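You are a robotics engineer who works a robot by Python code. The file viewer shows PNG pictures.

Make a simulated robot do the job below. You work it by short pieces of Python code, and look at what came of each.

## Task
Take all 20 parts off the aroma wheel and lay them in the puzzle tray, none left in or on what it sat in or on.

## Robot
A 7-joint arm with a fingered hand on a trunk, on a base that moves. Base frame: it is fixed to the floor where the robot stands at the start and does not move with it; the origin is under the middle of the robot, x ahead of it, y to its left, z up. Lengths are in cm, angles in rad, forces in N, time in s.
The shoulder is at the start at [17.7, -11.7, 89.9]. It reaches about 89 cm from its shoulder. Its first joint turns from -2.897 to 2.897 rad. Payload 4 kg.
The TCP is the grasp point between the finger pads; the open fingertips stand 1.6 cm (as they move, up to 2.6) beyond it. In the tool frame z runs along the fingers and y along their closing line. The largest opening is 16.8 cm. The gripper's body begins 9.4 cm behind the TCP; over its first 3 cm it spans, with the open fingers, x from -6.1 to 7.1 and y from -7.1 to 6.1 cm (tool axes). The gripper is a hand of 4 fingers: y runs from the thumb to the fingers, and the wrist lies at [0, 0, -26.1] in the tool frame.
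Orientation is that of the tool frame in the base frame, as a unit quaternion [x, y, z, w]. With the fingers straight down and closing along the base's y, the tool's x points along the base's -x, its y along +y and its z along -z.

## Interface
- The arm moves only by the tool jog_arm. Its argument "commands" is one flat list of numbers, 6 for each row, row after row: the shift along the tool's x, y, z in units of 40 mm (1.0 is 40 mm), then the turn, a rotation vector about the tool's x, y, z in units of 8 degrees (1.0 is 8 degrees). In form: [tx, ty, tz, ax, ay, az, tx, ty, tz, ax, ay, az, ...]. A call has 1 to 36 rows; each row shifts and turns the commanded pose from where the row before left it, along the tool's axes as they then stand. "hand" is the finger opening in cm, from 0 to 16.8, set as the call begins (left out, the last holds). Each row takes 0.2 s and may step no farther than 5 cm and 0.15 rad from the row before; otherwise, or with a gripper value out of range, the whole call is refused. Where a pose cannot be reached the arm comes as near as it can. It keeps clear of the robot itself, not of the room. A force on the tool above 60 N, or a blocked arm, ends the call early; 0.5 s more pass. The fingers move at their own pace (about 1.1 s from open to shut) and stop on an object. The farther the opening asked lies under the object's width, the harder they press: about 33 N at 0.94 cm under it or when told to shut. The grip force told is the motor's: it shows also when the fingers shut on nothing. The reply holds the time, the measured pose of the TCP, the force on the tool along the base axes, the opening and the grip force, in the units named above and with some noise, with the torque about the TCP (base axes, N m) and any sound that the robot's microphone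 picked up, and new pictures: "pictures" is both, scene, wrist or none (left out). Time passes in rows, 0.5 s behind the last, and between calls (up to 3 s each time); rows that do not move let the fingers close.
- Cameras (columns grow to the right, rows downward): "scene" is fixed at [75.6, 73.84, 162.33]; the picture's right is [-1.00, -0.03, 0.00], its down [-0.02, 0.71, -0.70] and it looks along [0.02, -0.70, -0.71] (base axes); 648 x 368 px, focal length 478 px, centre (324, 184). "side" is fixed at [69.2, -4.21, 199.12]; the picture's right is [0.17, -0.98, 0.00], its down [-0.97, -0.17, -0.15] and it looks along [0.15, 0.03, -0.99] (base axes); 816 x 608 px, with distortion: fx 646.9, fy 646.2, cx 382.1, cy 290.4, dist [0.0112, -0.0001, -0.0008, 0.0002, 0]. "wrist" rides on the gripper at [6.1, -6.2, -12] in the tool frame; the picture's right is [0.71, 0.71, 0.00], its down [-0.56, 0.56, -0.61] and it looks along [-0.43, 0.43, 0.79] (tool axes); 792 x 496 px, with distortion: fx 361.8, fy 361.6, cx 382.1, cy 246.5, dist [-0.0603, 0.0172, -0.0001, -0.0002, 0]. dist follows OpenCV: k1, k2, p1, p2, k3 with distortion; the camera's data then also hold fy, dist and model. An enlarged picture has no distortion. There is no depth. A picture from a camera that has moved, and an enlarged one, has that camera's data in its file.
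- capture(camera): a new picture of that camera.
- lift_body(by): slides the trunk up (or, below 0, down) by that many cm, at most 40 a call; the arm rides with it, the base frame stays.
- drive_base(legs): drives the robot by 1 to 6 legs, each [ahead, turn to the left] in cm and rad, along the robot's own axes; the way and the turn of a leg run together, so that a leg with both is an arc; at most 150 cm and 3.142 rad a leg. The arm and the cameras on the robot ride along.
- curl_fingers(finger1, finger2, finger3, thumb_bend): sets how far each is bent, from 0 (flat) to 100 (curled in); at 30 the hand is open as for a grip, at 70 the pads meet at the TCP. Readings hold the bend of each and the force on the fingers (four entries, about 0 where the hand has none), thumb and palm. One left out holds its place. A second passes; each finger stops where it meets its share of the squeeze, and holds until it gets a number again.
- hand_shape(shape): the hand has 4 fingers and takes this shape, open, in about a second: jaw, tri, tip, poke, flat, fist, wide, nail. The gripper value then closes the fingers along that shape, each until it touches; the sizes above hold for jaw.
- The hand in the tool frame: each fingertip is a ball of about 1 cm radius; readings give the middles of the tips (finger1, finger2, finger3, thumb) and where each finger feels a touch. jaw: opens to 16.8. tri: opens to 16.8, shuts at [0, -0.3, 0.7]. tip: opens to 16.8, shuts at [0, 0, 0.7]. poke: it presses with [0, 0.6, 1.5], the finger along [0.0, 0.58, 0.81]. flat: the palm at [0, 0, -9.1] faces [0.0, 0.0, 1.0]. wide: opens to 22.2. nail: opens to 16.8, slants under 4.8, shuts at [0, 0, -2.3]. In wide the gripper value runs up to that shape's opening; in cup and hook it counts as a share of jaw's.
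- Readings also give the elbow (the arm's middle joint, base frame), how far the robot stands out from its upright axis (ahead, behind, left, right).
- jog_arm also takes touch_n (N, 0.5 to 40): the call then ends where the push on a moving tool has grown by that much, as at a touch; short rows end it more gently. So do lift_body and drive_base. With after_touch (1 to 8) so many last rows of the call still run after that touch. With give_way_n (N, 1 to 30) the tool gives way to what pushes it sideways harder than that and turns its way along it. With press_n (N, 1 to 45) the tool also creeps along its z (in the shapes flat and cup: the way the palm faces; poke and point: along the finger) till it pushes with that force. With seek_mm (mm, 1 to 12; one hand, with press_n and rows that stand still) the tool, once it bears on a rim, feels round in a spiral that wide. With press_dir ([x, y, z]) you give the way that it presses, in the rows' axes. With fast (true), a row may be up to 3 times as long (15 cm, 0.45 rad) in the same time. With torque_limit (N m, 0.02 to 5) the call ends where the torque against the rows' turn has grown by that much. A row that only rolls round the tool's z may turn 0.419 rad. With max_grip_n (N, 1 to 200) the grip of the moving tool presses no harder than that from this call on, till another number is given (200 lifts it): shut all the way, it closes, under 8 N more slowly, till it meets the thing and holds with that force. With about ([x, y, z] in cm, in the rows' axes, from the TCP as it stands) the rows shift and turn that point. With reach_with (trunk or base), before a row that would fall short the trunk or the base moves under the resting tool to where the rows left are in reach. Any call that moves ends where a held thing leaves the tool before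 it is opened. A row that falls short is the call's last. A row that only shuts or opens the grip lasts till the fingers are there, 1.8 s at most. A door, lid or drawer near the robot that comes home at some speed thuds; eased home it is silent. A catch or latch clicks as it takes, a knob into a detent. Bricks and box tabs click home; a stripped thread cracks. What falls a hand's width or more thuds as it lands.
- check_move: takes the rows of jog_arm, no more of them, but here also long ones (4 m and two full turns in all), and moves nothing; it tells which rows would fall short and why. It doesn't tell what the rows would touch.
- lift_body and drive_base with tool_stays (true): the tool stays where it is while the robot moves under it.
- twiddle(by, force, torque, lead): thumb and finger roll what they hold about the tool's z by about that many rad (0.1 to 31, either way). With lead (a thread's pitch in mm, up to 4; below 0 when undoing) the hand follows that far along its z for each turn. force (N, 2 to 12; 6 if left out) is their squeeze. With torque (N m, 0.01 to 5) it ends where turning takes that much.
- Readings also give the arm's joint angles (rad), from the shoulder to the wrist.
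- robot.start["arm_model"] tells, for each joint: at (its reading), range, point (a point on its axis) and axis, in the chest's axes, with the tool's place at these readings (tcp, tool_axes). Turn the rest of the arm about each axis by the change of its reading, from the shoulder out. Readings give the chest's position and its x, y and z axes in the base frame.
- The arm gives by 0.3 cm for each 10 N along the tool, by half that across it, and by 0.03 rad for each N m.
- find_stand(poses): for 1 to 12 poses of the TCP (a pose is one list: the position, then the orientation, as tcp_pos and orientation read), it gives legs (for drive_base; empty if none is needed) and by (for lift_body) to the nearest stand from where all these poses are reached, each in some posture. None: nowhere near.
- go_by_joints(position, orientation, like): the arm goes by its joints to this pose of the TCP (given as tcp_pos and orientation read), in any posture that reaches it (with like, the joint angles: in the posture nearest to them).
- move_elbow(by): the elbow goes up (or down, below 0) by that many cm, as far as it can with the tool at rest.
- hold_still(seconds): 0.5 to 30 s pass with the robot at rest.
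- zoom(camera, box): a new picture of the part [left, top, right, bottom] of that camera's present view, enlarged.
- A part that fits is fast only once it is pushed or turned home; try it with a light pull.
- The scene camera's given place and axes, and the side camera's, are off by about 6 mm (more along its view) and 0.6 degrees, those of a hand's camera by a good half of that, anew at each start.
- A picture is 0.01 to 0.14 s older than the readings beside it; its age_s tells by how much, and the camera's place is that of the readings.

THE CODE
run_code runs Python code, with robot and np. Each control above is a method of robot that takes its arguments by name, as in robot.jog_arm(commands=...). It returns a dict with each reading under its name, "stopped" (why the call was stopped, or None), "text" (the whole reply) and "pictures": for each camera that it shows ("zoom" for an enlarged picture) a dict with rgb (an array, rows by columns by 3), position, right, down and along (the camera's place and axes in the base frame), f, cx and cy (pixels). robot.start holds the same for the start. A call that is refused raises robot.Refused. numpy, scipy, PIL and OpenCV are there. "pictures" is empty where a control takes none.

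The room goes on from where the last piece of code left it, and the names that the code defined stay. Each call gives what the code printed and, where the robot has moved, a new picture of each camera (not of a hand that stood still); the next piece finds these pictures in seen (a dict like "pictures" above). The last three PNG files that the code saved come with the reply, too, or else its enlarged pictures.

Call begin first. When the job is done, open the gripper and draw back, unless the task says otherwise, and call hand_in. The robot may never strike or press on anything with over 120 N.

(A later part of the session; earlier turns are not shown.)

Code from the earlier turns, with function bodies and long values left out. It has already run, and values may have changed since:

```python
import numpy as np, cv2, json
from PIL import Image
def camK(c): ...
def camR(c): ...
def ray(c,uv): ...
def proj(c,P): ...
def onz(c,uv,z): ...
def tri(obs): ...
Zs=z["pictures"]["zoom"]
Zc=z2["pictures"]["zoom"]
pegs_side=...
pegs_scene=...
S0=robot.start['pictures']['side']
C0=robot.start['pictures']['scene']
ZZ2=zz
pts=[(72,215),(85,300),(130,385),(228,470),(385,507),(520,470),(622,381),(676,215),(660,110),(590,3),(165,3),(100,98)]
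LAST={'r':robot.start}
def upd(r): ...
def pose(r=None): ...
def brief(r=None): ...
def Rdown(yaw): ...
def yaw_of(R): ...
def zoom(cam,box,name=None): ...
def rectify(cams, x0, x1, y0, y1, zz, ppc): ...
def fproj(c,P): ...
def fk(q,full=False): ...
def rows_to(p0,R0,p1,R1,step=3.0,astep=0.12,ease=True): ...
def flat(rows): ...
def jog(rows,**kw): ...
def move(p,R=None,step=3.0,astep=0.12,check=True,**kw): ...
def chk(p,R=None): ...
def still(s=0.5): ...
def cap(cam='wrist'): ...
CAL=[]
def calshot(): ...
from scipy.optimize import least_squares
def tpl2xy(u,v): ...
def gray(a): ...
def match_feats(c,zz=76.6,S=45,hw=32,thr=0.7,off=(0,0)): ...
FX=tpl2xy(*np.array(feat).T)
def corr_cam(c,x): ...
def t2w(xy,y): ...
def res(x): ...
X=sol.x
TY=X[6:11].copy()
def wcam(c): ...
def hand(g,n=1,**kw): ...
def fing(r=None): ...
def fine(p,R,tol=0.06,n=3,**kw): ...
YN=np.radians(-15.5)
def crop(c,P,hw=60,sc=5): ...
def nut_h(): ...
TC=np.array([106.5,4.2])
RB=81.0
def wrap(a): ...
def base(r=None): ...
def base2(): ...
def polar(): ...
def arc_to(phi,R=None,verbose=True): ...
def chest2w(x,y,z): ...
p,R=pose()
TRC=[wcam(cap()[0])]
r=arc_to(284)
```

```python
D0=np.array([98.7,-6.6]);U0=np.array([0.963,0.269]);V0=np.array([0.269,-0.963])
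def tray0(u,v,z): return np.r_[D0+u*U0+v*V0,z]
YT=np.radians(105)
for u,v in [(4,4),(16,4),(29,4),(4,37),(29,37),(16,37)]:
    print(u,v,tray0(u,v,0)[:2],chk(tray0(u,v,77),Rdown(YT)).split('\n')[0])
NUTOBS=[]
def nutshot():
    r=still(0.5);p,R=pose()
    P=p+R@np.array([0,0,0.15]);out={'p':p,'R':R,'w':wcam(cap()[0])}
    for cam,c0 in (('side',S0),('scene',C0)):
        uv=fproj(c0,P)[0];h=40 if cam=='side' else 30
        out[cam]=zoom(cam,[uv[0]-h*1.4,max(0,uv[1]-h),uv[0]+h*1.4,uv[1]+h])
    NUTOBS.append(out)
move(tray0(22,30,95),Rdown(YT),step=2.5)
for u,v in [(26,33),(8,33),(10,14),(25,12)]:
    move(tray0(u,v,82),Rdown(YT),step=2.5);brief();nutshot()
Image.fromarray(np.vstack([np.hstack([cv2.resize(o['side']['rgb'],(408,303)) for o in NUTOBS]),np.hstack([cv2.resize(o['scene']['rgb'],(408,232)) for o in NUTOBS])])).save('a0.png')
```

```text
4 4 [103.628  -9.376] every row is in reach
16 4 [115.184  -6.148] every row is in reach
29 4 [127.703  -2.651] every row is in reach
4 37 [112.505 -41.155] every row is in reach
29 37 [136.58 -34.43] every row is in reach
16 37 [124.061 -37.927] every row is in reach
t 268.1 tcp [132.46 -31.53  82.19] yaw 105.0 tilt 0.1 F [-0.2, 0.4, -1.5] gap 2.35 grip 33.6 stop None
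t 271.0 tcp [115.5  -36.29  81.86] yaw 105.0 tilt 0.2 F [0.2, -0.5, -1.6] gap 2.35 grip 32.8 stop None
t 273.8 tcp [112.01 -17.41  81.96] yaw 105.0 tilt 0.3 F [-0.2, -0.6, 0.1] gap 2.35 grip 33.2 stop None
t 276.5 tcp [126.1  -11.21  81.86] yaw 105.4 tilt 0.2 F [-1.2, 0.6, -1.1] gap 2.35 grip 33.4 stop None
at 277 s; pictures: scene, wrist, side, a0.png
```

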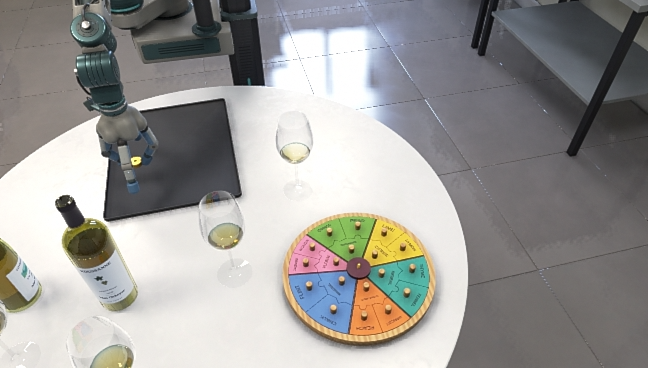

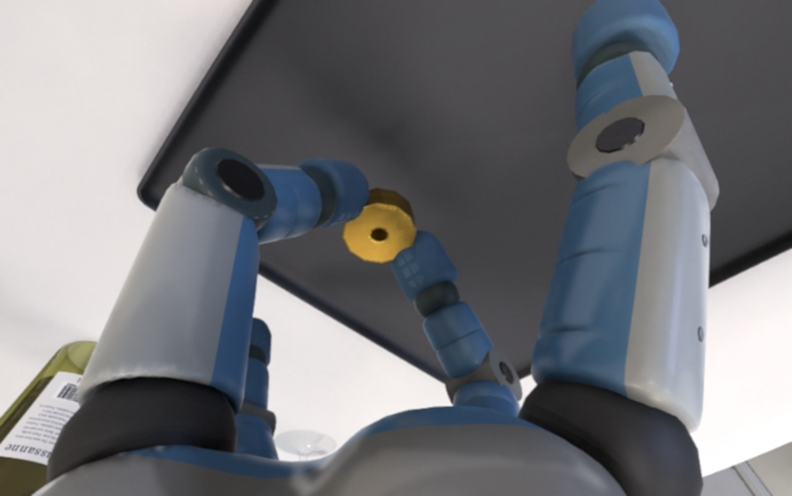

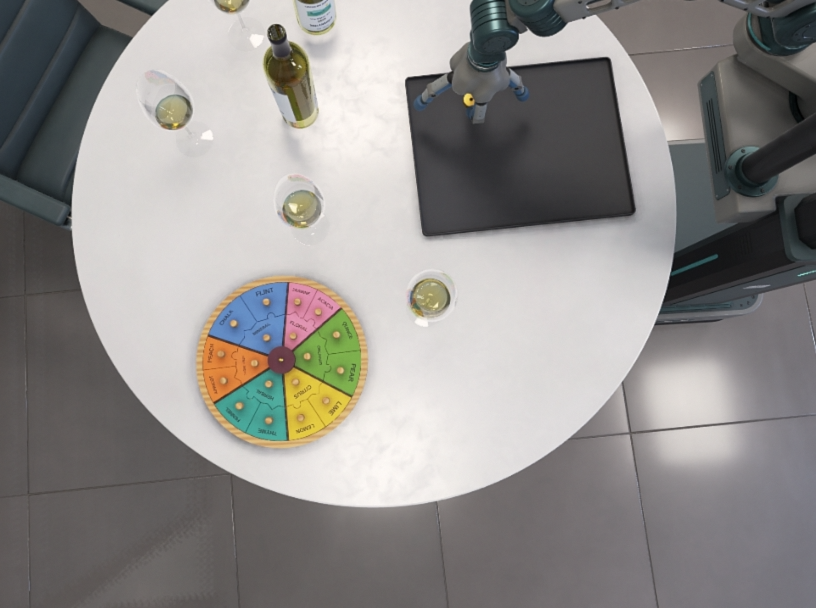

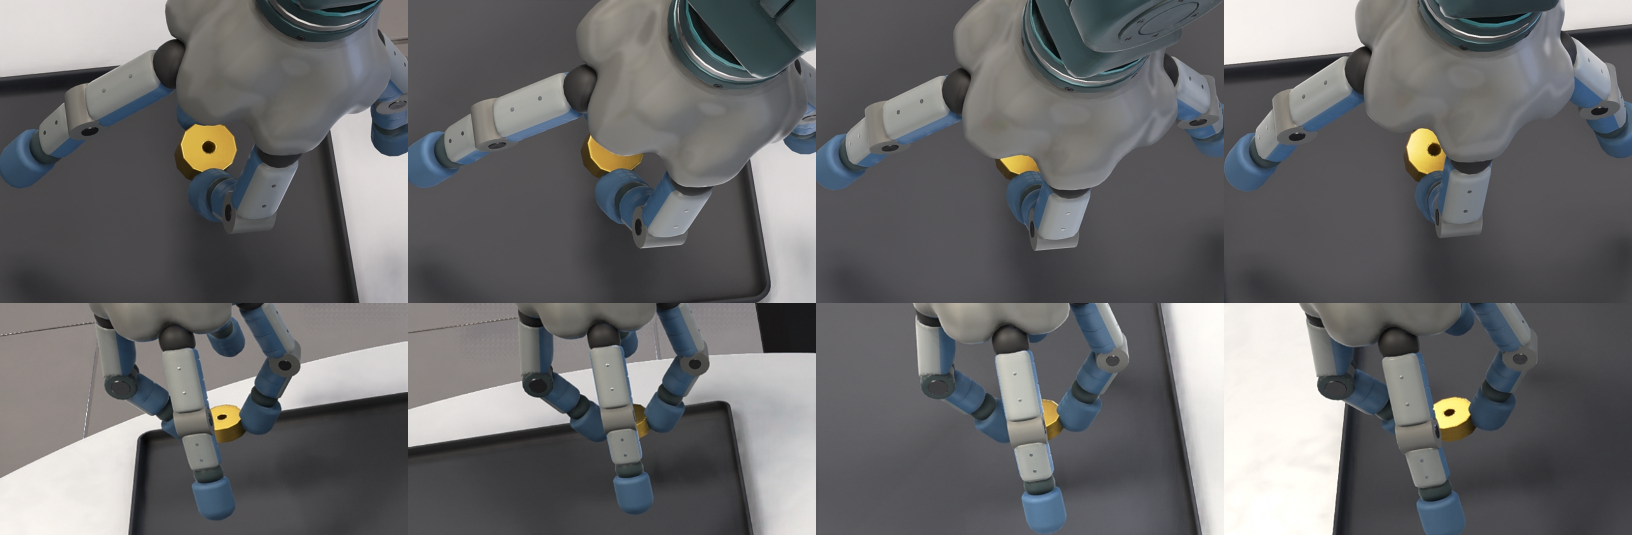

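```python
DZ=-0.35
WX=X[:6].copy();WX[:3]+=camR(CAL[0][0])@np.array([0,0,DZ]);TY[4]=X[10]+DZ;ZP=TY[4];print(ZP)
def tozoom(c0,zc,uv):  # ray in cam coords
    return np.array([(uv[0]-zc['cx'])/zc['f'],(uv[1]-zc['cy'])/zc['f']])
# side: template features came from side camera nominal on z=76.6
Pw=t2w(FX,TY)
def ncoord(c,P):
    Q=(np.atleast_2d(P)-c['position'])@camR(c).T;return Q[:,:2]/Q[:,2:]
side_obs=[(Pw,ncoord(S0,np.c_[FX,np.full(len(FX),76.6)]),0.04*np.sqrt(len(FX))/125)]
zc=zoom('scene',[275,205,445,350]);o=match_feats(zc,S=60,thr=0.6);d=np.array([x[3] for x in o]);md=np.median(d,0);o=[x for x in o if np.linalg.norm(x[3]-md)<0.4];print(len(o),md)
scene_obs=[(Pw[[a[0] for a in o]],np.array([tozoom(C0,zc,a[1]) for a in o]),0.04*np.sqrt(len(o))/105)]
for k,us,uc in [(0,(208.5,147.5),(222,114)),(3,(210,149.5),(225,109))]:
    ob=NUTOBS[k];P=ob['p']+ob['R']@np.array([0,-0.03,0.15])
    side_obs.append((P[None],tozoom(S0,ob['side'],(us[0]*2+.5,us[1]*2+.5))[None],0.1/135))
    scene_obs.append((P[None],tozoom(C0,ob['scene'],np.array(uc)*648/408)[None],0.12/135))
def fitcam(c0,obs):
    def f(x):
        c=corr_cam(c0,x)
        return np.concatenate([((ncoord(c,P)-n)/s).ravel() for P,n,s in obs]+[x/np.array([.6,.6,.9,.01,.01,.01])])
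    s=least_squares(f,np.zeros(6));print(s.x,np.round(f(s.x)[-10:],2));return s.x
SX=fitcam(S0,side_obs);CX=fitcam(C0,scene_obs)
def scam(c): return corr_cam(c,SX)
def ccam(c): return corr_cam(c,CX)
# tray outline from the first zooms
print('corners (outer rim top)')
for a,b in [((80,108),(139,226)),((665,51),(155,43)),((740,497),(349,15)),((131,562),(381,186))]:
    print(tri([(scam(ZZ0),a),(ccam(ZZ2),b)]))
print('rim1',tri([(scam(ZZ1),(636,428)),(ccam(ZZ2),(467,53))]))
print('rim2',tri([(scam(ZZ1),(169,108)),(ccam(ZZ2),(336,199))]))
print('foot2',tri([(scam(ZZ1),(225,226)),(ccam(ZZ2),(367,321))]))
print('bottle top',*tri([(scam(S0),(276,33)),(ccam(C0),(65,202))]))
PEG={}
for k in pegs_side:
    PEG[k],e=tri([(scam(Zs),pegs_side[k]),(ccam(Zc),pegs_scene[k])]);print(k,PEG[k],np.round(e,2))
Pp=np.array([onz(scam(S0),p,74.5)[:2] for p in pts]);A=np.c_[2*Pp,np.ones(len(Pp))];s=np.linalg.lstsq(A,(Pp**2).sum(1),rcond=None)[0];print(s[:2],np.sqrt(s[2]+s[:2]@s[:2]))
imt=rectify([scam(ZZ0)],94,146,-50,6,75.6,18);Image.fromarray(np.clip(imt.astype(float)*2,0,255).astype(np.uint8)).save('a0.png')
```

```text
76.47489530307762
42 [-1.201 -0.126]
[-0.159  0.24  -0.66   0.001  0.002  0.   ] [ 0.05  0.45  0.13 -0.89 -0.27  0.4  -0.73  0.06  0.21  0.05]
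[ 0.128  0.262 -0.652  0.002  0.008 -0.001] [ 0.52 -0.86 -1.    0.92  0.21  0.44 -0.72  0.16  0.84 -0.13]
corners (outer rim top)
(array([131.398,   2.175,  75.137]), [0.16127652618559812, 0.16127652618555638])
(array([142.894, -38.097,  75.331]), [0.02273687351476785, 0.022736873514770172])
(array([111.276, -47.198,  75.175]), [0.08223351139530788, 0.08223351139531651])
(array([99.58 , -6.802, 74.457]), [0.2090620996694609, 0.20906209966944203])
rim1 (array([85.955, -9.157, 96.946]), [0.05224935509891075, 0.05224935509893245])
rim2 (array([97.729, 15.912, 96.886]), [0.028488988246034134, 0.028488988246026324])
foot2 (array([97.7  , 15.727, 73.782]), [0.06347160138058547, 0.06347160138059878])
bottle top [120.925  22.407 103.809] [0.05587143774293584, 0.055871437742965144]
FLINT [80.927 20.63  77.986] [0.01 0.01]
CHALK [75.843 25.86  78.072] [0.04 0.04]
MINERAL [74.241 19.18  78.082] [0.04 0.04]
JASMINE [81.994 14.86  78.074] [0.07 0.07]
ACACIA [80.796 10.515 78.022] [0.05 0.05]
FLORAL [75.452 14.358 78.102] [0.04 0.04]
QUINCE [77.1    6.366 78.163] [0.05 0.05]
PEAR [70.68   4.379 78.214] [0.07 0.07]
ORCHARD [72.096 10.985 78.213] [0.04 0.04]
LIME [64.694  6.009 78.163] [0.01 0.01]
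LEMON [60.822 10.044 78.157] [0.02 0.02]
CITRUS [67.088 12.182 78.036] [0.02 0.02]
THYME [59.28  15.702 78.225] [0. 0.]
FENNEL [60.95  21.675 78.212] [0. 0.]
HERBAL [65.88  17.085 78.26 ] [0.03 0.03]
APRICOT [64.972 25.573 78.14 ] [0.03 0.03]
PEACH [69.769 27.053 78.069] [0. 0.]
STONE [69.199 20.519 78.184] [0.07 0.07]
[106.519   4.182] 60.33582838096852
at 277 s; pictures: a0.png
```

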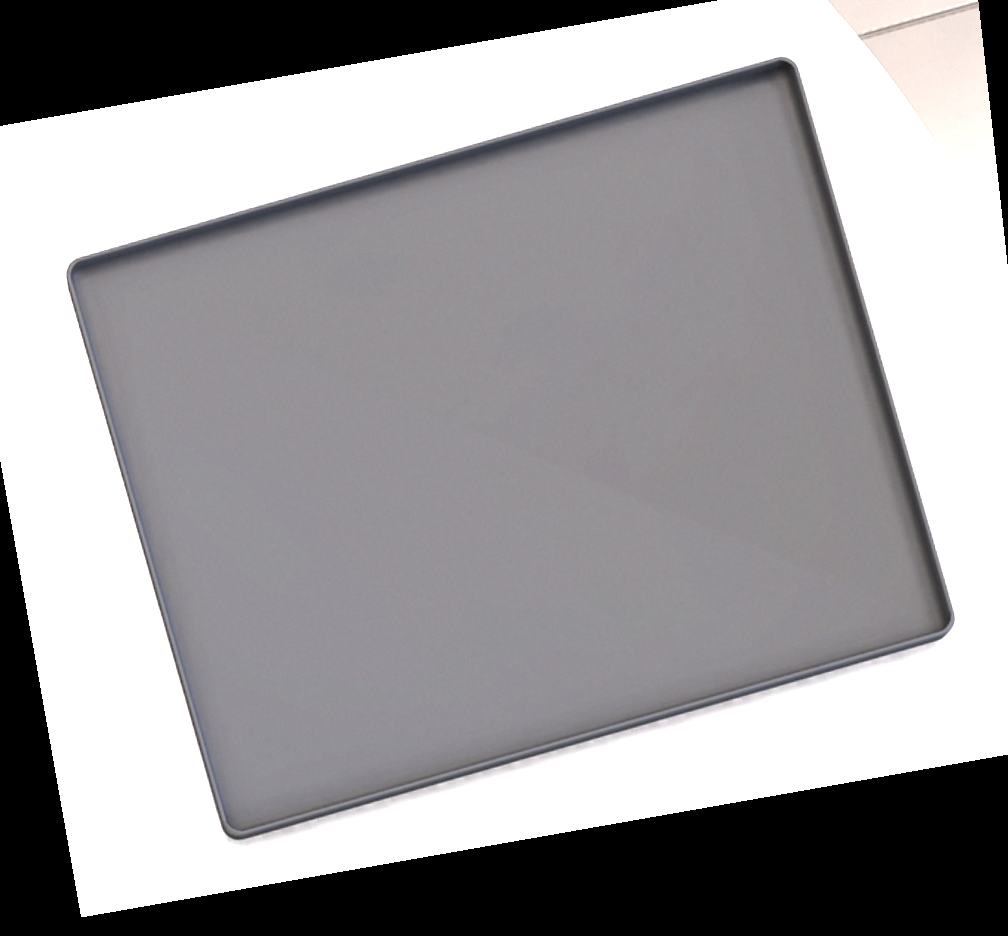

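```python
import time
from scipy.optimize import minimize
from scipy.spatial import ConvexHull
def arc(a,b,n=6):
    c=np.array([487,491.]);a=np.array(a)-c;b=np.array(b)-c
    t0=np.arctan2(a[1],a[0]);t1=t0+wrap(np.arctan2(b[1],b[0])-t0)
    return [tuple(c+447.5*np.array([np.cos(t),np.sin(t)])) for t in np.linspace(t0,t1,n)]
def tab(a,c,b,r=22,n=7):
    a=np.array(a,float);b=np.array(b,float);c=np.array(c,float)
    t0=np.arctan2(*(a-c)[::-1]);t1=np.arctan2(*(b-c)[::-1]);d=wrap(t1-t0);d=d-2*np.pi*np.sign(d)
    return [tuple(a)]+[tuple(c+r*np.array([np.cos(t),np.sin(t)])) for t in np.linspace(t0,t0+d,n+2)[1:-1]]+[tuple(b)]
T_bl=tab((359,275),(375,257),(397,257));T_pk=tab((587,251),(607,253),(622,270));T_gr=tab((737,472),(746,491),(737,510))
T_ye=tab((631,702),(617,720),(597,722));T_te=tab((370,717),(348,714),(336,697));T_or=tab((231,531),(221,511),(228,490))
E={'FLINT':[(303,301)]+T_bl+[(449,233)],'CHALK':[(229,446),(250,404),(240,366),(278,351),(303,301)],
 'JASMINE':[(462,231),(481,230),(509,207),(536,236),(558,238)],'ACACIA':[(558,238)]+T_pk+[(643,281)],
 'QUINCE':[(653,292),(677,324),(715,333),(710,373),(738,413)],'PEAR':[(738,413)]+T_gr+[(736,563)],
 'LIME':[(732,576),(719,600),(725,638),(686,650),(670,681)],'LEMON':[(670,681)]+T_ye+[(563,741)],
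 'THYME':[(551,744),(515,744),(486,771),(456,744),(414,744)],'FENNEL':[(414,744)]+T_te+[(299,674)],
 'APRICOT':[(289,663),(278,645),(240,632),(247,593),(235,569)],'PEACH':[(235,569)]+T_or+[(227,459)]}
O={'FLINT':((429,47),(176,170)),'CHALK':((176,170),(45,421)),'JASMINE':((607,61),(441,46)),'ACACIA':((758,137),(607,61)),'QUINCE':((914,360),(766,144)),'PEAR':((915,617),(914,360)),
 'LIME':((797,811),(911,628)),'LEMON':((606,922),(797,811)),'THYME':((365,921),(595,925)),'FENNEL':((163,799),(365,921)),'APRICOT':((60,621),(155,789)),'PEACH':((44,433),(60,621))}
PXP={k:E[k]+arc(*O[k]) for k in E}
INNER={'MINERAL':('CHALK','FLINT'),'FLORAL':('JASMINE','ACACIA'),'ORCHARD':('QUINCE','PEAR'),'CITRUS':('LIME','LEMON'),'HERBAL':('THYME','FENNEL'),'STONE':('APRICOT','PEACH')}
c0=np.array([487,491.])
for k,(a,b) in INNER.items():
    e=E[a]+E[b][1:];f=lambda p:tuple(c0+(np.array(p)-c0)/np.linalg.norm(np.array(p)-c0)*28)
    PXP[k]=e+[f(e[-1]),f(e[0])]
POLY={k:t2w(tpl2xy(*np.array(v).T),TY)[:,:2] for k,v in PXP.items()}
# peg xy from side camera at z=78.1
for k in pegs_side: PEG[k]=onz(scam(Zs),pegs_side[k],78.12)
LOC={k:POLY[k]-PEG[k][:2] for k in POLY}
th=np.linspace(0,2*np.pi,16,endpoint=False)
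LOC['CAP']=2.62*np.c_[np.cos(th),np.sin(th)];LOC['NUT']=1.55*np.c_[np.cos(th),np.sin(th)]
names=list(LOC)
D0=np.array([99.68,-6.73]);ang=np.radians(15.78);U0=np.array([np.cos(ang),np.sin(ang)]);V0=np.array([np.sin(ang),-np.cos(ang)])
# packing frame: a along U0, b along -V0 (right handed); b in [-41.7,-0.3]
LO=np.array([0.35,-41.65]);HI=np.array([32.8,-0.35])
H=[LOC[k][ConvexHull(LOC[k]).vertices] for k in names];M=max(len(h) for h in H)
HV=np.array([np.vstack([h,np.repeat(h[-1:],M-len(h),0)]) for h in H]);N=len(names)
ND=72;DD=np.c_[np.cos(np.arange(ND)*2*np.pi/ND),np.sin(np.arange(ND)*2*np.pi/ND)];OPP=(np.arange(ND)+ND//2)%ND
I,J=np.triu_indices(N,1);ar=np.arange(len(I))
WM=np.zeros(N);WM[names.index('CAP')]=0.9;WM[names.index('NUT')]=0.9
def en(x,g,full=False):
    x=x.reshape(N,3);t=x[:,2]/4;c,s=np.cos(t)[:,None],np.sin(t)[:,None]
    V=np.stack([c*HV[...,0]-s*HV[...,1],s*HV[...,0]+c*HV[...,1]],-1)
    S=V@DD.T;am=S.argmax(1);sv=np.take_along_axis(V,am[...,None],1) # N,ND,2
    h=S.max(1)+x[:,:2]@DD.T;dh=(-sv[...,1]*DD[:,0]+sv[...,0]*DD[:,1])/4
    G=-h[J][:,OPP]-h[I];k=G.argmax(1);gap=G[ar,k];v=np.maximum(0,g-gap)
    gr=np.zeros((N,3));m=v>0;km=k[m];w=2*v[m]
    np.add.at(gr,I[m],np.c_[DD[km],dh[I[m],km]]*w[:,None]);np.add.at(gr,J[m],np.c_[-DD[km],dh[J[m],OPP[km]]]*w[:,None])
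    e=(v**2).sum();wg=[]
    for kk,lim in ((0,HI[0]),(ND//4,HI[1]),(ND//2,-LO[0]),(3*ND//4,-LO[1])):
        wgap=lim-h[:,kk];vv=np.maximum(0,g*0.85+WM-wgap);e+=2*(vv**2).sum();gr+=4*vv[:,None]*np.c_[np.tile(DD[kk],(N,1)),dh[:,kk]];wg.append(wgap)
    if full: return gap.min(),np.min(wg)
    return e,gr.ravel()
def opt(x,g,it=120):
    s=minimize(en,x.ravel(),args=(g,),jac=True,method='L-BFGS-B',options={'maxiter':it});return s.x.reshape(N,3),s.fun
rng=np.random.default_rng(1);t0=time.time();g=1.7
cen=np.array([h.mean(0) for h in H])
def rot2(t): return np.array([[np.cos(t),-np.sin(t)],[np.sin(t),np.cos(t)]])
best=None
for s_ in range(12):
    gx,gy=np.meshgrid(np.linspace(5,28,4),np.linspace(-37,-5,5));pp=np.c_[gx.ravel(),gy.ravel()][rng.permutation(20)]
    x,e=opt(np.c_[pp,rng.uniform(-np.pi,np.pi,N)*4],g)
    if best is None or e<best[1]: best=(x,e)
def improve(best,g,T):
    t0=time.time();n=0
    while time.time()-t0<T:
        x=best[0].copy();n+=1
        if rng.random()<0.5:
            i,j=rng.choice(N,2,replace=False);x[[i,j],:2]=x[[j,i],:2];x[[i,j],2]=rng.uniform(-np.pi,np.pi,2)*4
        else:
            i=rng.integers(N);x[i,2]=rng.uniform(-np.pi,np.pi)*4
        x,e=opt(x,g,70)
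        if e<best[1]: best=(x,e)
    print(n,best[1],en(best[0].ravel(),g,True));return best
best=improve(best,g,40)
```

```text
649 3.576511526478259 (np.float64(1.213905815716231), np.float64(1.1465831983748709))
at 277 s; pictures: none, as the robot has not moved
```

```python
best=improve(best,g,45)
xb=best[0]
for gg in (1.6,1.5,1.45):
    xb,e=opt(xb,gg,400);print(gg,e,en(xb.ravel(),gg,True))
GOAL={k:(D0+rot2(ang)@xb[i,:2],wrap(xb[i,2]/4+ang)) for i,k in enumerate(names)}
def draw_layout(img,x1=146,y1=6,ppc=18):
    img=img.copy();f=lambda P:np.c_[(y1-P[:,1])*ppc,(x1-P[:,0])*ppc].astype(np.int32)
    for k,(p,t) in GOAL.items():
        cv2.polylines(img,[f(LOC[k]@rot2(t).T+p)],True,(255,60,60),1,cv2.LINE_AA);q=f(p[None])[0]
        cv2.circle(img,tuple(int(a) for a in q),11,(255,255,0),1);cv2.putText(img,k,(int(q[0])-25,int(q[1])+25),0,0.42,(255,255,255),1)
    return img
Image.fromarray(draw_layout(rectify([scam(ZZ0)],94,146,-50,6,75.3,18))).save('a0.png')
for k,(p,t) in GOAL.items(): print(k,p,round(np.degrees(t)))
```

```text
688 2.7268124326037966 (np.float64(1.2764694525522415), np.float64(1.1608726003471723))
1.6 0.9977912303737705 (np.float64(1.3252978462889438), np.float64(1.176143361193172))
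1.5 0.15093757859128276 (np.float64(1.3679495696235229), np.float64(1.1936932142893246))
1.45 0.010886383550640422 (np.float64(1.4107131499152832), np.float64(1.2086112257113633))
FLINT [114.613 -12.418] 127
CHALK [129.251 -30.482] 158
JASMINE [120.013 -30.355] -167
ACACIA [113.282 -40.9  ] -39
QUINCE [120.159  -6.392] 167
PEAR [110.957 -26.33 ] -172
LIME [127.985  -4.191] 132
LEMON [119.589 -23.002] 56
THYME [134.464 -25.191] -58
FENNEL [132.269 -17.084] -28
APRICOT [112.507 -33.242] 78
PEACH [108.779 -18.936] 89
MINERAL [136.963 -34.6  ] 105
FLORAL [129.276 -10.454] -146
ORCHARD [107.192  -9.886] -69
CITRUS [127.272 -38.602] -56
HERBAL [121.778 -14.734] 101
STONE [119.492 -38.771] -2
CAP [126.355 -22.248] -135
NUT [114.818 -19.473] -102
at 277 s; pictures: a0.png
```

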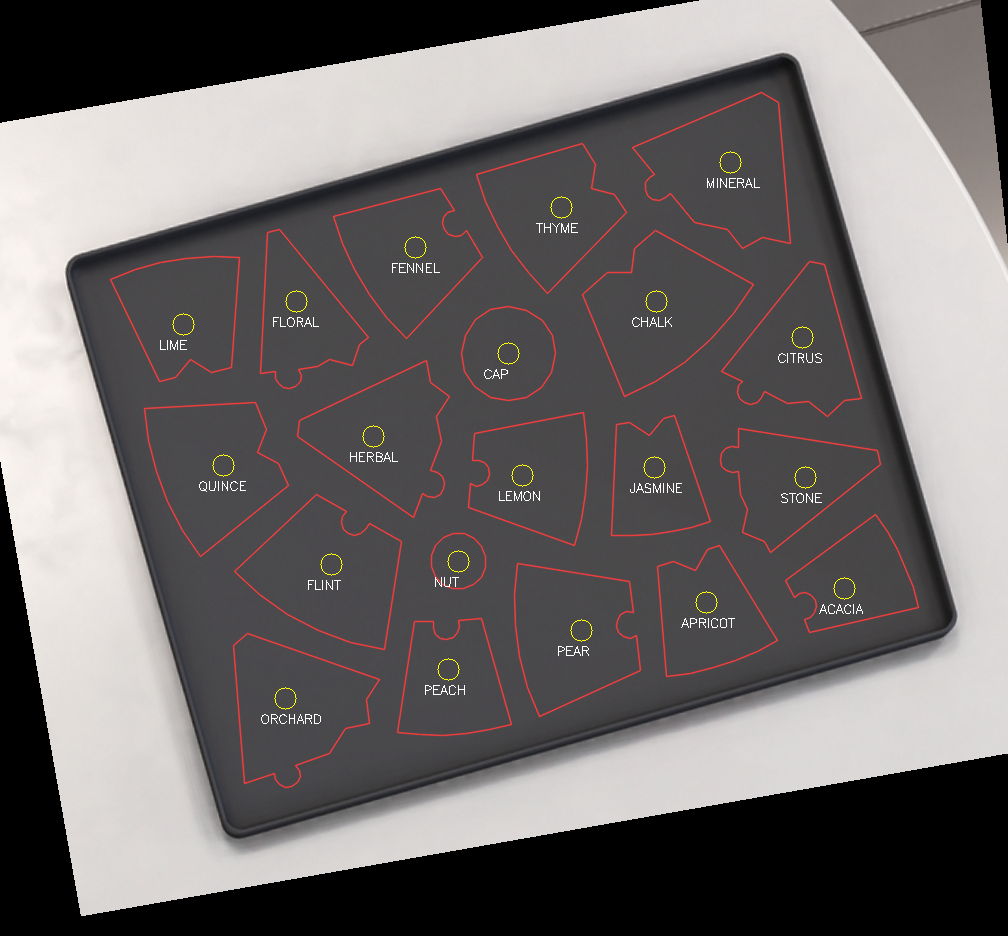

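```python
g_=GOAL['NUT'][0]
move([g_[0],g_[1],81],Rdown(YT),step=2.5)
fine(np.array([g_[0],g_[1],77.5]),Rdown(YT),step=1.0,n=2);brief()
r=move([g_[0],g_[1],75.0],Rdown(YT),step=0.15,touch_n=3);brief();fing()
r=still(0.8);brief()
zoom('wrist',[292,140,472,290],'a0.png');
```

```text
t 281.3 tcp [114.73 -19.3   77.59] yaw 104.8 tilt 0.3 F [0.4, -0.5, -1.0] gap 2.35 grip 32.7 stop None
STOPPED stopped in row 13: the force on the tool changed by as much as was asked; the commanded pose now lies on the row's line, as far along as the tool got
t 284.4 tcp [114.82 -19.35  76.23] yaw 105.4 tilt 0.3 F [-0.5, -0.2, 0.7] gap 2.35 grip 32.7 stop stopped in row 13: the force on the tool changed by as much as was asked; the commanded pose now lies on the row's line, as far along as the tool got
tip gap 2.35 grip 32.7 bend [27.0, 65.0, 27.0, 64.0] ff [0.0, 33.7, 0.0, 0.0, 33.3, 0.1] tips [[9.83, -0.08, 0.55], [-0.01, 1.94, 0.66], [-9.73, -0.05, 0.52], [0.06, -2.01, 0.56]]
t 285.2 tcp [114.82 -19.35  76.23] yaw 105.4 tilt 0.3 F [-0.2, -0.5, 0.8] gap 2.35 grip 33.1 stop None
at 285 s; pictures: scene, wrist, side, a0.png
```

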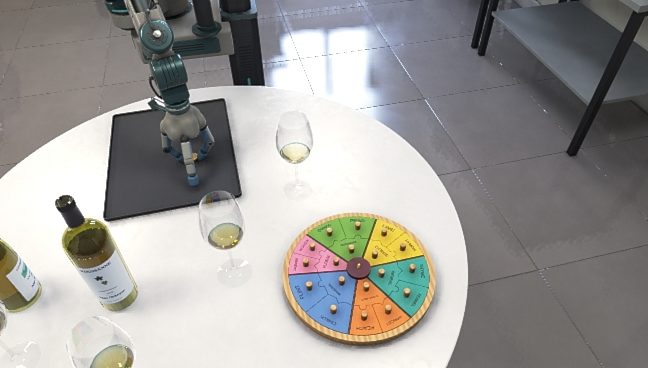

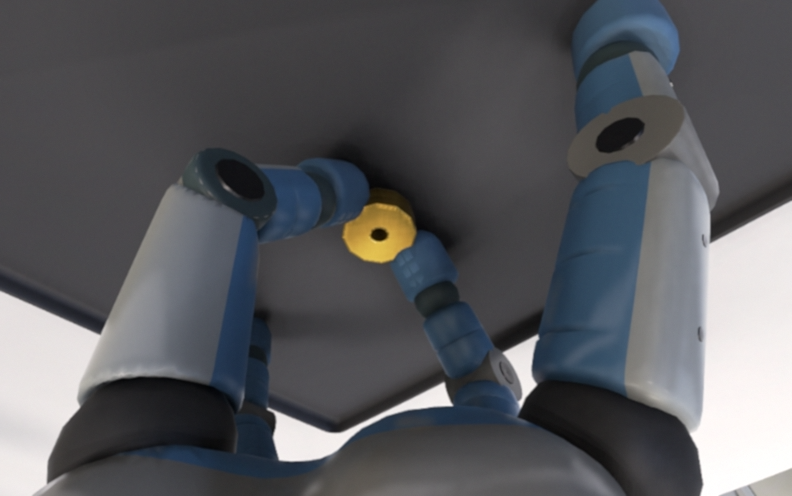

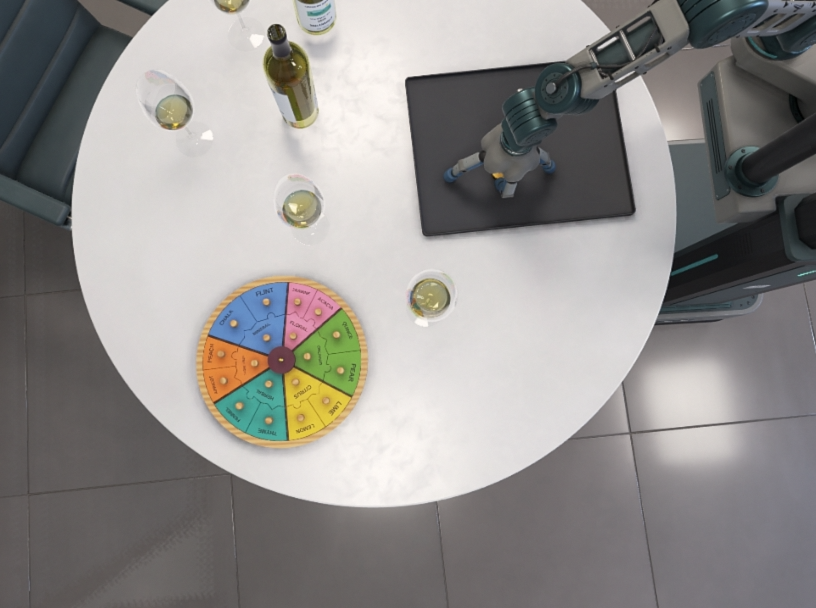

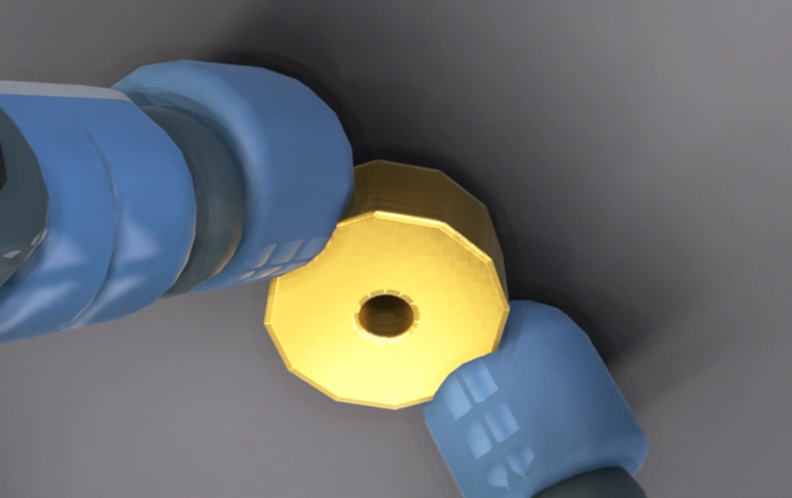

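```python
r=hand(0,n=4,max_grip_n=2);fing()
r=move([g_[0],g_[1],75.9],Rdown(YT),step=0.1,touch_n=2.5);brief()
r=hand(4.0,n=6);fing()
p,R=pose()
move(p+[0,0,3],R,step=0.8);move(p+[0,0,12],R,step=2.5);brief()
```

```text
tip gap 2.32 grip 2.2 bend [17.0, 64.0, 17.0, 64.0] ff [0.0, 5.2, 0.0, 0.1, 3.5, 0.0] tips [[11.0, -0.04, -0.17], [-0.01, 2.17, 0.72], [-11.1, 0.03, -0.19], [-0.02, -2.2, 0.71]]
STOPPED stopped in row 4: the force on the tool changed by as much as was asked; the commanded pose now lies on the row's line, as far along as the tool got
t 287.7 tcp [114.77 -19.42  76.25] yaw 105.3 tilt 0.3 F [0.4, 0.9, 1.4] gap 2.35 grip 2.1 stop stopped in row 4: the force on the tool changed by as much as was asked; the commanded pose now lies on the row's line, as far along as the tool got
tip gap 3.95 grip 0.0 bend [5.0, 61.0, 5.0, 61.0] ff [0.0, 0.0, 0.0, 0.0, 0.6, 0.1] tips [[12.43, 0.01, -1.35], [-0.08, 2.93, 0.71], [-12.38, 0.02, -1.27], [0.03, -2.91, 0.66]]
t 293.3 tcp [114.85 -19.55  88.06] yaw 104.9 tilt 0.3 F [-0.5, 0.3, -0.5] gap 4.0 grip 0.1 stop None
at 293 s; pictures: scene, wrist, side
```

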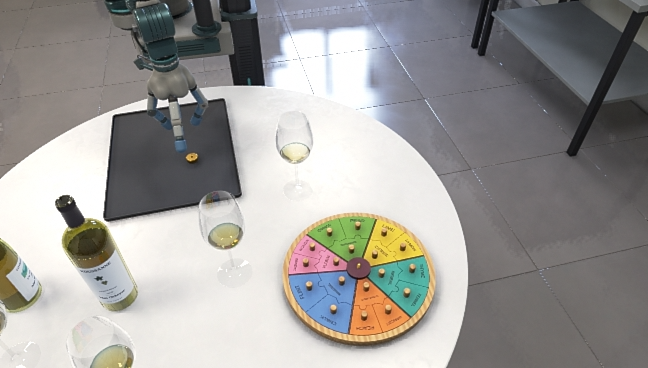

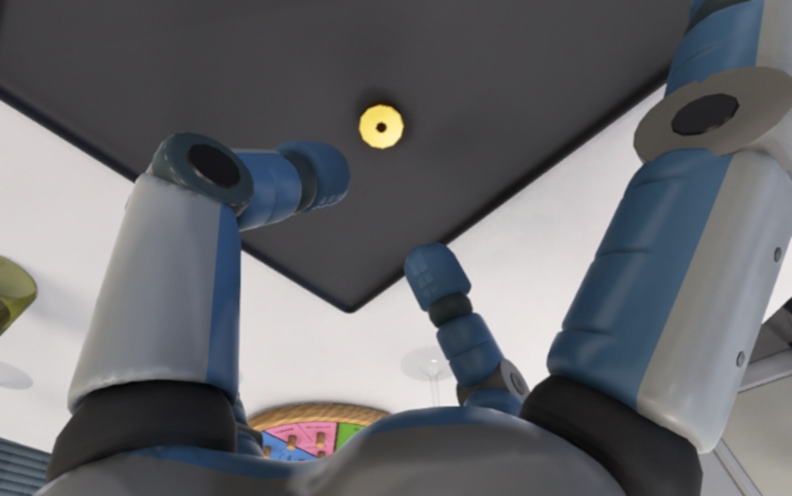

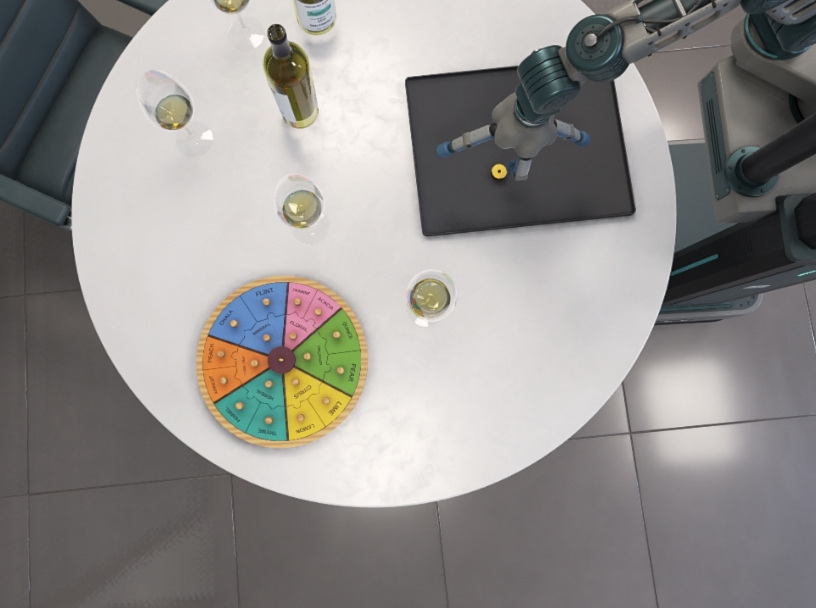

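```python
W0=robot.start['pictures']['wrist']
print('wall',onz(W0,(445,385),0),onz(W0,(760,95),0),'chair',onz(scam(S0),(70,222),62),onz(scam(S0),(0,195),62))
ZC=104.
def rel_yaw(): return wrap(yaw_of(pose()[1])-base()[1])
def drive_to(phi):
    ph0=polar()[0];n=int(np.ceil(abs(phi-ph0)/60))
    for i in range(1,n+1):
        r=arc_to(ph0+(phi-ph0)*i/n,verbose=False)
        pl=polar()
        if r['stopped'] or pl[1]<78.5: print('DRIVE',r['stopped'],pl);raise RuntimeError('drive')
    print('base',np.round(polar(),1))
p,R=pose()
move([p[0]+2,p[1]-4,ZC-4],R,step=3);move(chest2w(6,42,ZC),Rdown(base()[1]+np.pi/2),step=3);brief()
drive_to(170);brief();print(LAST['r']['joint angles'])
for k in PEG: print(k,chk([PEG[k][0],PEG[k][1],78.2],Rdown(0)).split('\n')[0])
```

```text
wall [141.081 160.096   0.   ] [-31.258 104.288   0.   ] chair [92.34  69.542 62.   ] [95.589 86.086 62.   ]
t 296.8 tcp [122.01 -32.34 103.97] yaw 103.5 tilt 0.3 F [0.9, -0.1, -0.5] gap 4.0 grip 0.0 stop None
base [169.4  81.3   0.7]
t 305.7 tcp [ 66.91   5.93 103.82] yaw -9.8 tilt 0.7 F [0.0, -0.9, -0.3] gap 4.0 grip 0.1 stop None
[-0.801, -1.134, 0.016, 1.829, -0.009, 1.307, -1.201]
FLINT every row is in reach
CHALK every row is in reach
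MINERAL every row is in reach
JASMINE every row is in reach
ACACIA every row is in reach
FLORAL every row is in reach
QUINCE every row is in reach
PEAR every row is in reach
ORCHARD every row is in reach
LIME every row is in reach
LEMON every row is in reach
CITRUS every row is in reach
THYME every row is in reach
FENNEL every row is in reach
HERBAL every row is in reach
APRICOT every row is in reach
PEACH every row is in reach
STONE every row is in reach
at 306 s; pictures: scene, wrist, side
```

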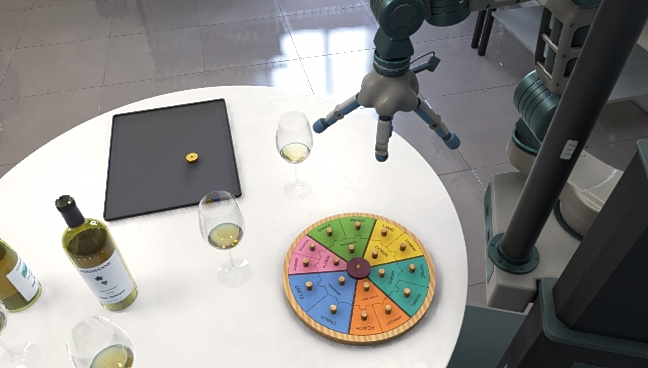

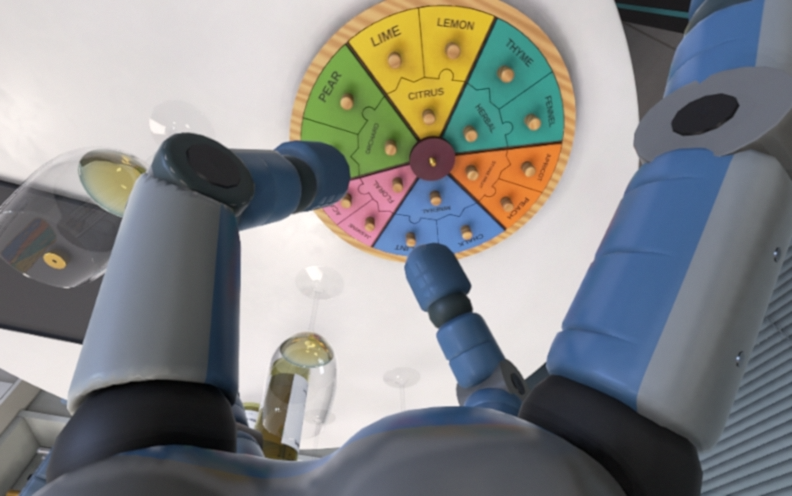

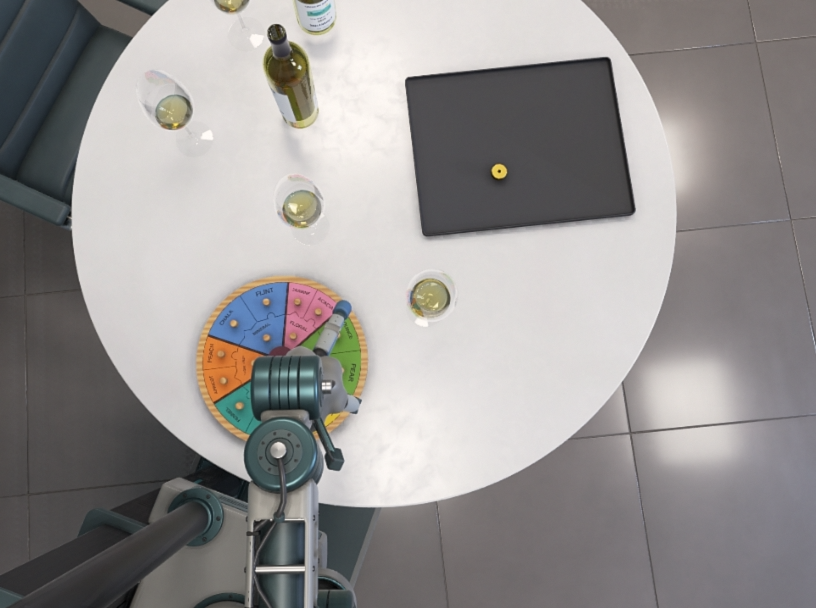

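```python
def wheel_off(c=None):
    c=c or wcam(cap()[0]);o=match_feats(c,zz=ZP,thr=0.7,off=tuple(TY[:2]))
    d=np.array([onz(c,a[1],ZP)[:2]-Pw[a[0]][:2] for a in o]);md=np.median(d,0);ok=np.linalg.norm(d-md,axis=1)<0.3
    return d[ok].mean(0),ok.sum()
HUB=np.array([70.64,15.75])
move([*HUB,92],Rdown(YN),step=3,hand=6.0,max_grip_n=200);move([*HUB,84],Rdown(YN),step=2);still();brief();fing()
off,n=wheel_off();print(off,n)
fine(np.r_[HUB+off,80.0],Rdown(YN),step=1.5);brief();print(wheel_off())
r=move(np.r_[HUB+off,77.5],Rdown(YN),step=0.15,touch_n=3);brief();fing()
still(0.6);brief();fing()
zoom('scene',[325,235,395,290],'a1.png');
```

```text
t 309.9 tcp [70.9  15.61 83.95] yaw -15.9 tilt 0.1 F [-0.2, -0.6, 0.2] gap 5.94 grip 0.1 stop None
tip gap 5.94 grip 0.1 bend [5.0, 56.0, 5.0, 56.0] ff [0.0, 0.0, 0.0, 0.0, 0.0, 0.0] tips [[12.43, 0.01, -1.35], [-0.02, 3.86, 0.65], [-12.38, 0.02, -1.27], [0.07, -3.99, 0.64]]
[ 0.033 -0.097] 18
t 312.1 tcp [70.64 15.64 80.1 ] yaw -15.2 tilt 0.2 F [0.0, 0.7, -1.3] gap 5.94 grip 0.0 stop None
(array([-0.053, -0.188]), np.int64(18))
STOPPED stopped in row 18: the force on the tool changed by as much as was asked; the commanded pose now lies on the row's line, as far along as the tool got
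t 316.1 tcp [70.68 15.62 78.06] yaw -15.7 tilt 0.4 F [1.1, -0.3, 0.7] gap 5.97 grip 0.0 stop stopped in row 18: the force on the tool changed by as much as was asked; the commanded pose now lies on the row's line, as far along as the tool got
tip gap 5.97 grip 0.0 bend [5.0, 56.0, 5.0, 56.0] ff [0.0, 0.0, 0.1, 0.0, 1.3, 0.1] tips [[12.43, 0.01, -1.35], [-0.02, 3.86, 0.65], [-12.38, 0.02, -1.27], [-0.01, -3.93, 0.65]]
t 316.7 tcp [70.63 15.67 78.1 ] yaw -15.7 tilt 0.4 F [0.6, 0.6, -0.4] gap 6.12 grip 0.0 stop None
tip gap 6.12 grip 0.0 bend [5.0, 56.0, 5.0, 55.0] ff [0.0, 0.1, 0.0, 0.1, 0.0, 0.0] tips [[12.43, 0.01, -1.35], [-0.02, 3.86, 0.65], [-12.38, 0.02, -1.27], [0.02, -3.98, 0.61]]
at 317 s; pictures: scene, wrist, side, a1.png
```

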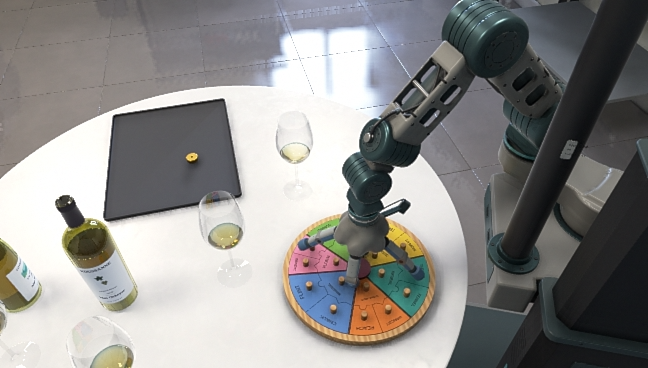

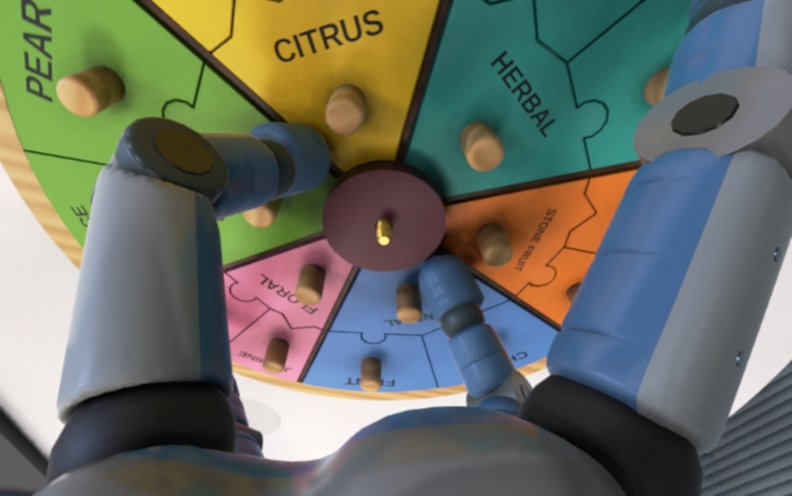

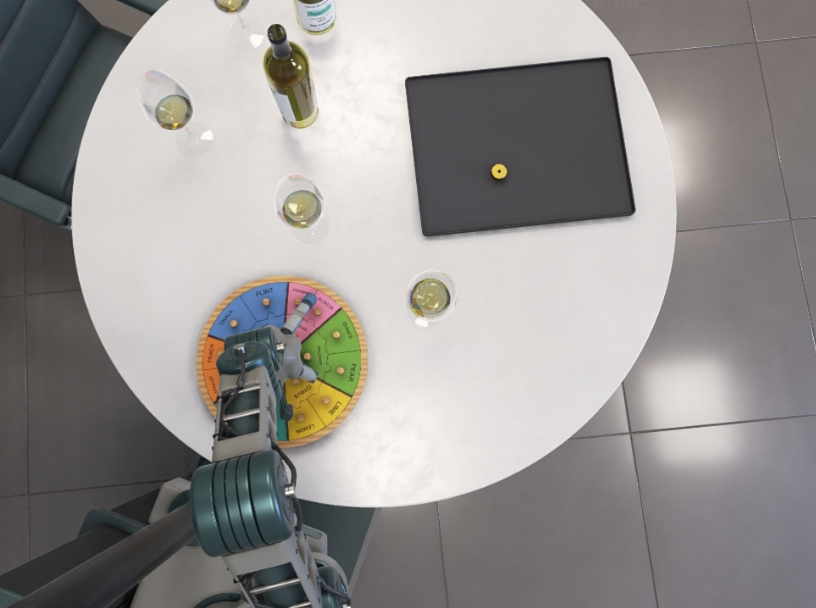

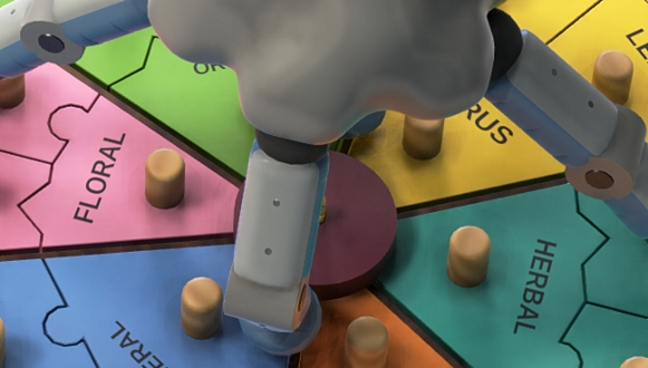

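```python
r=hand(0,n=8,max_grip_n=6,press_n=1.5);brief();fing();print(r.get('touch'))
p,R=pose()
r=move(p+[0,0,0.6],R,step=0.15);brief();fing();print(r.get('touch'))
zoom('scene',[325,235,395,290],'a1.png');
```

```text
t 319.9 tcp [70.62 15.68 78.16] yaw -15.7 tilt 0.4 F [0.4, 1.3, 1.6] gap 4.86 grip 5.7 stop None
tip gap 4.86 grip 5.7 bend [27.0, 59.0, 27.0, 58.0] ff [0.0, 5.7, 0.0, 0.0, 4.6, 0.1] tips [[9.68, -0.02, 0.42], [0.04, 3.34, 0.61], [-9.78, 0.0, 0.47], [-0.05, -3.26, 0.57]]
[None, [0.25, 2.58, 0.94], None, [-0.14, -2.65, 0.79]]
t 321.6 tcp [70.64 15.68 78.63] yaw -15.6 tilt 0.5 F [0.4, 1.5, 3.9] gap 4.11 grip 6.4 stop None
tip gap 4.11 grip 6.4 bend [25.0, 63.0, 25.0, 60.0] ff [0.0, 4.4, 0.0, 0.0, 1.7, 0.0] tips [[10.11, -0.01, 0.37], [-0.03, 2.67, 0.52], [-10.18, 0.03, 0.4], [0.02, -2.7, 0.5]]
[None, [0.09, 2.58, 1.52], None, [-0.02, -2.46, 1.33]]
at 322 s; pictures: scene, wrist, side, a1.png
```

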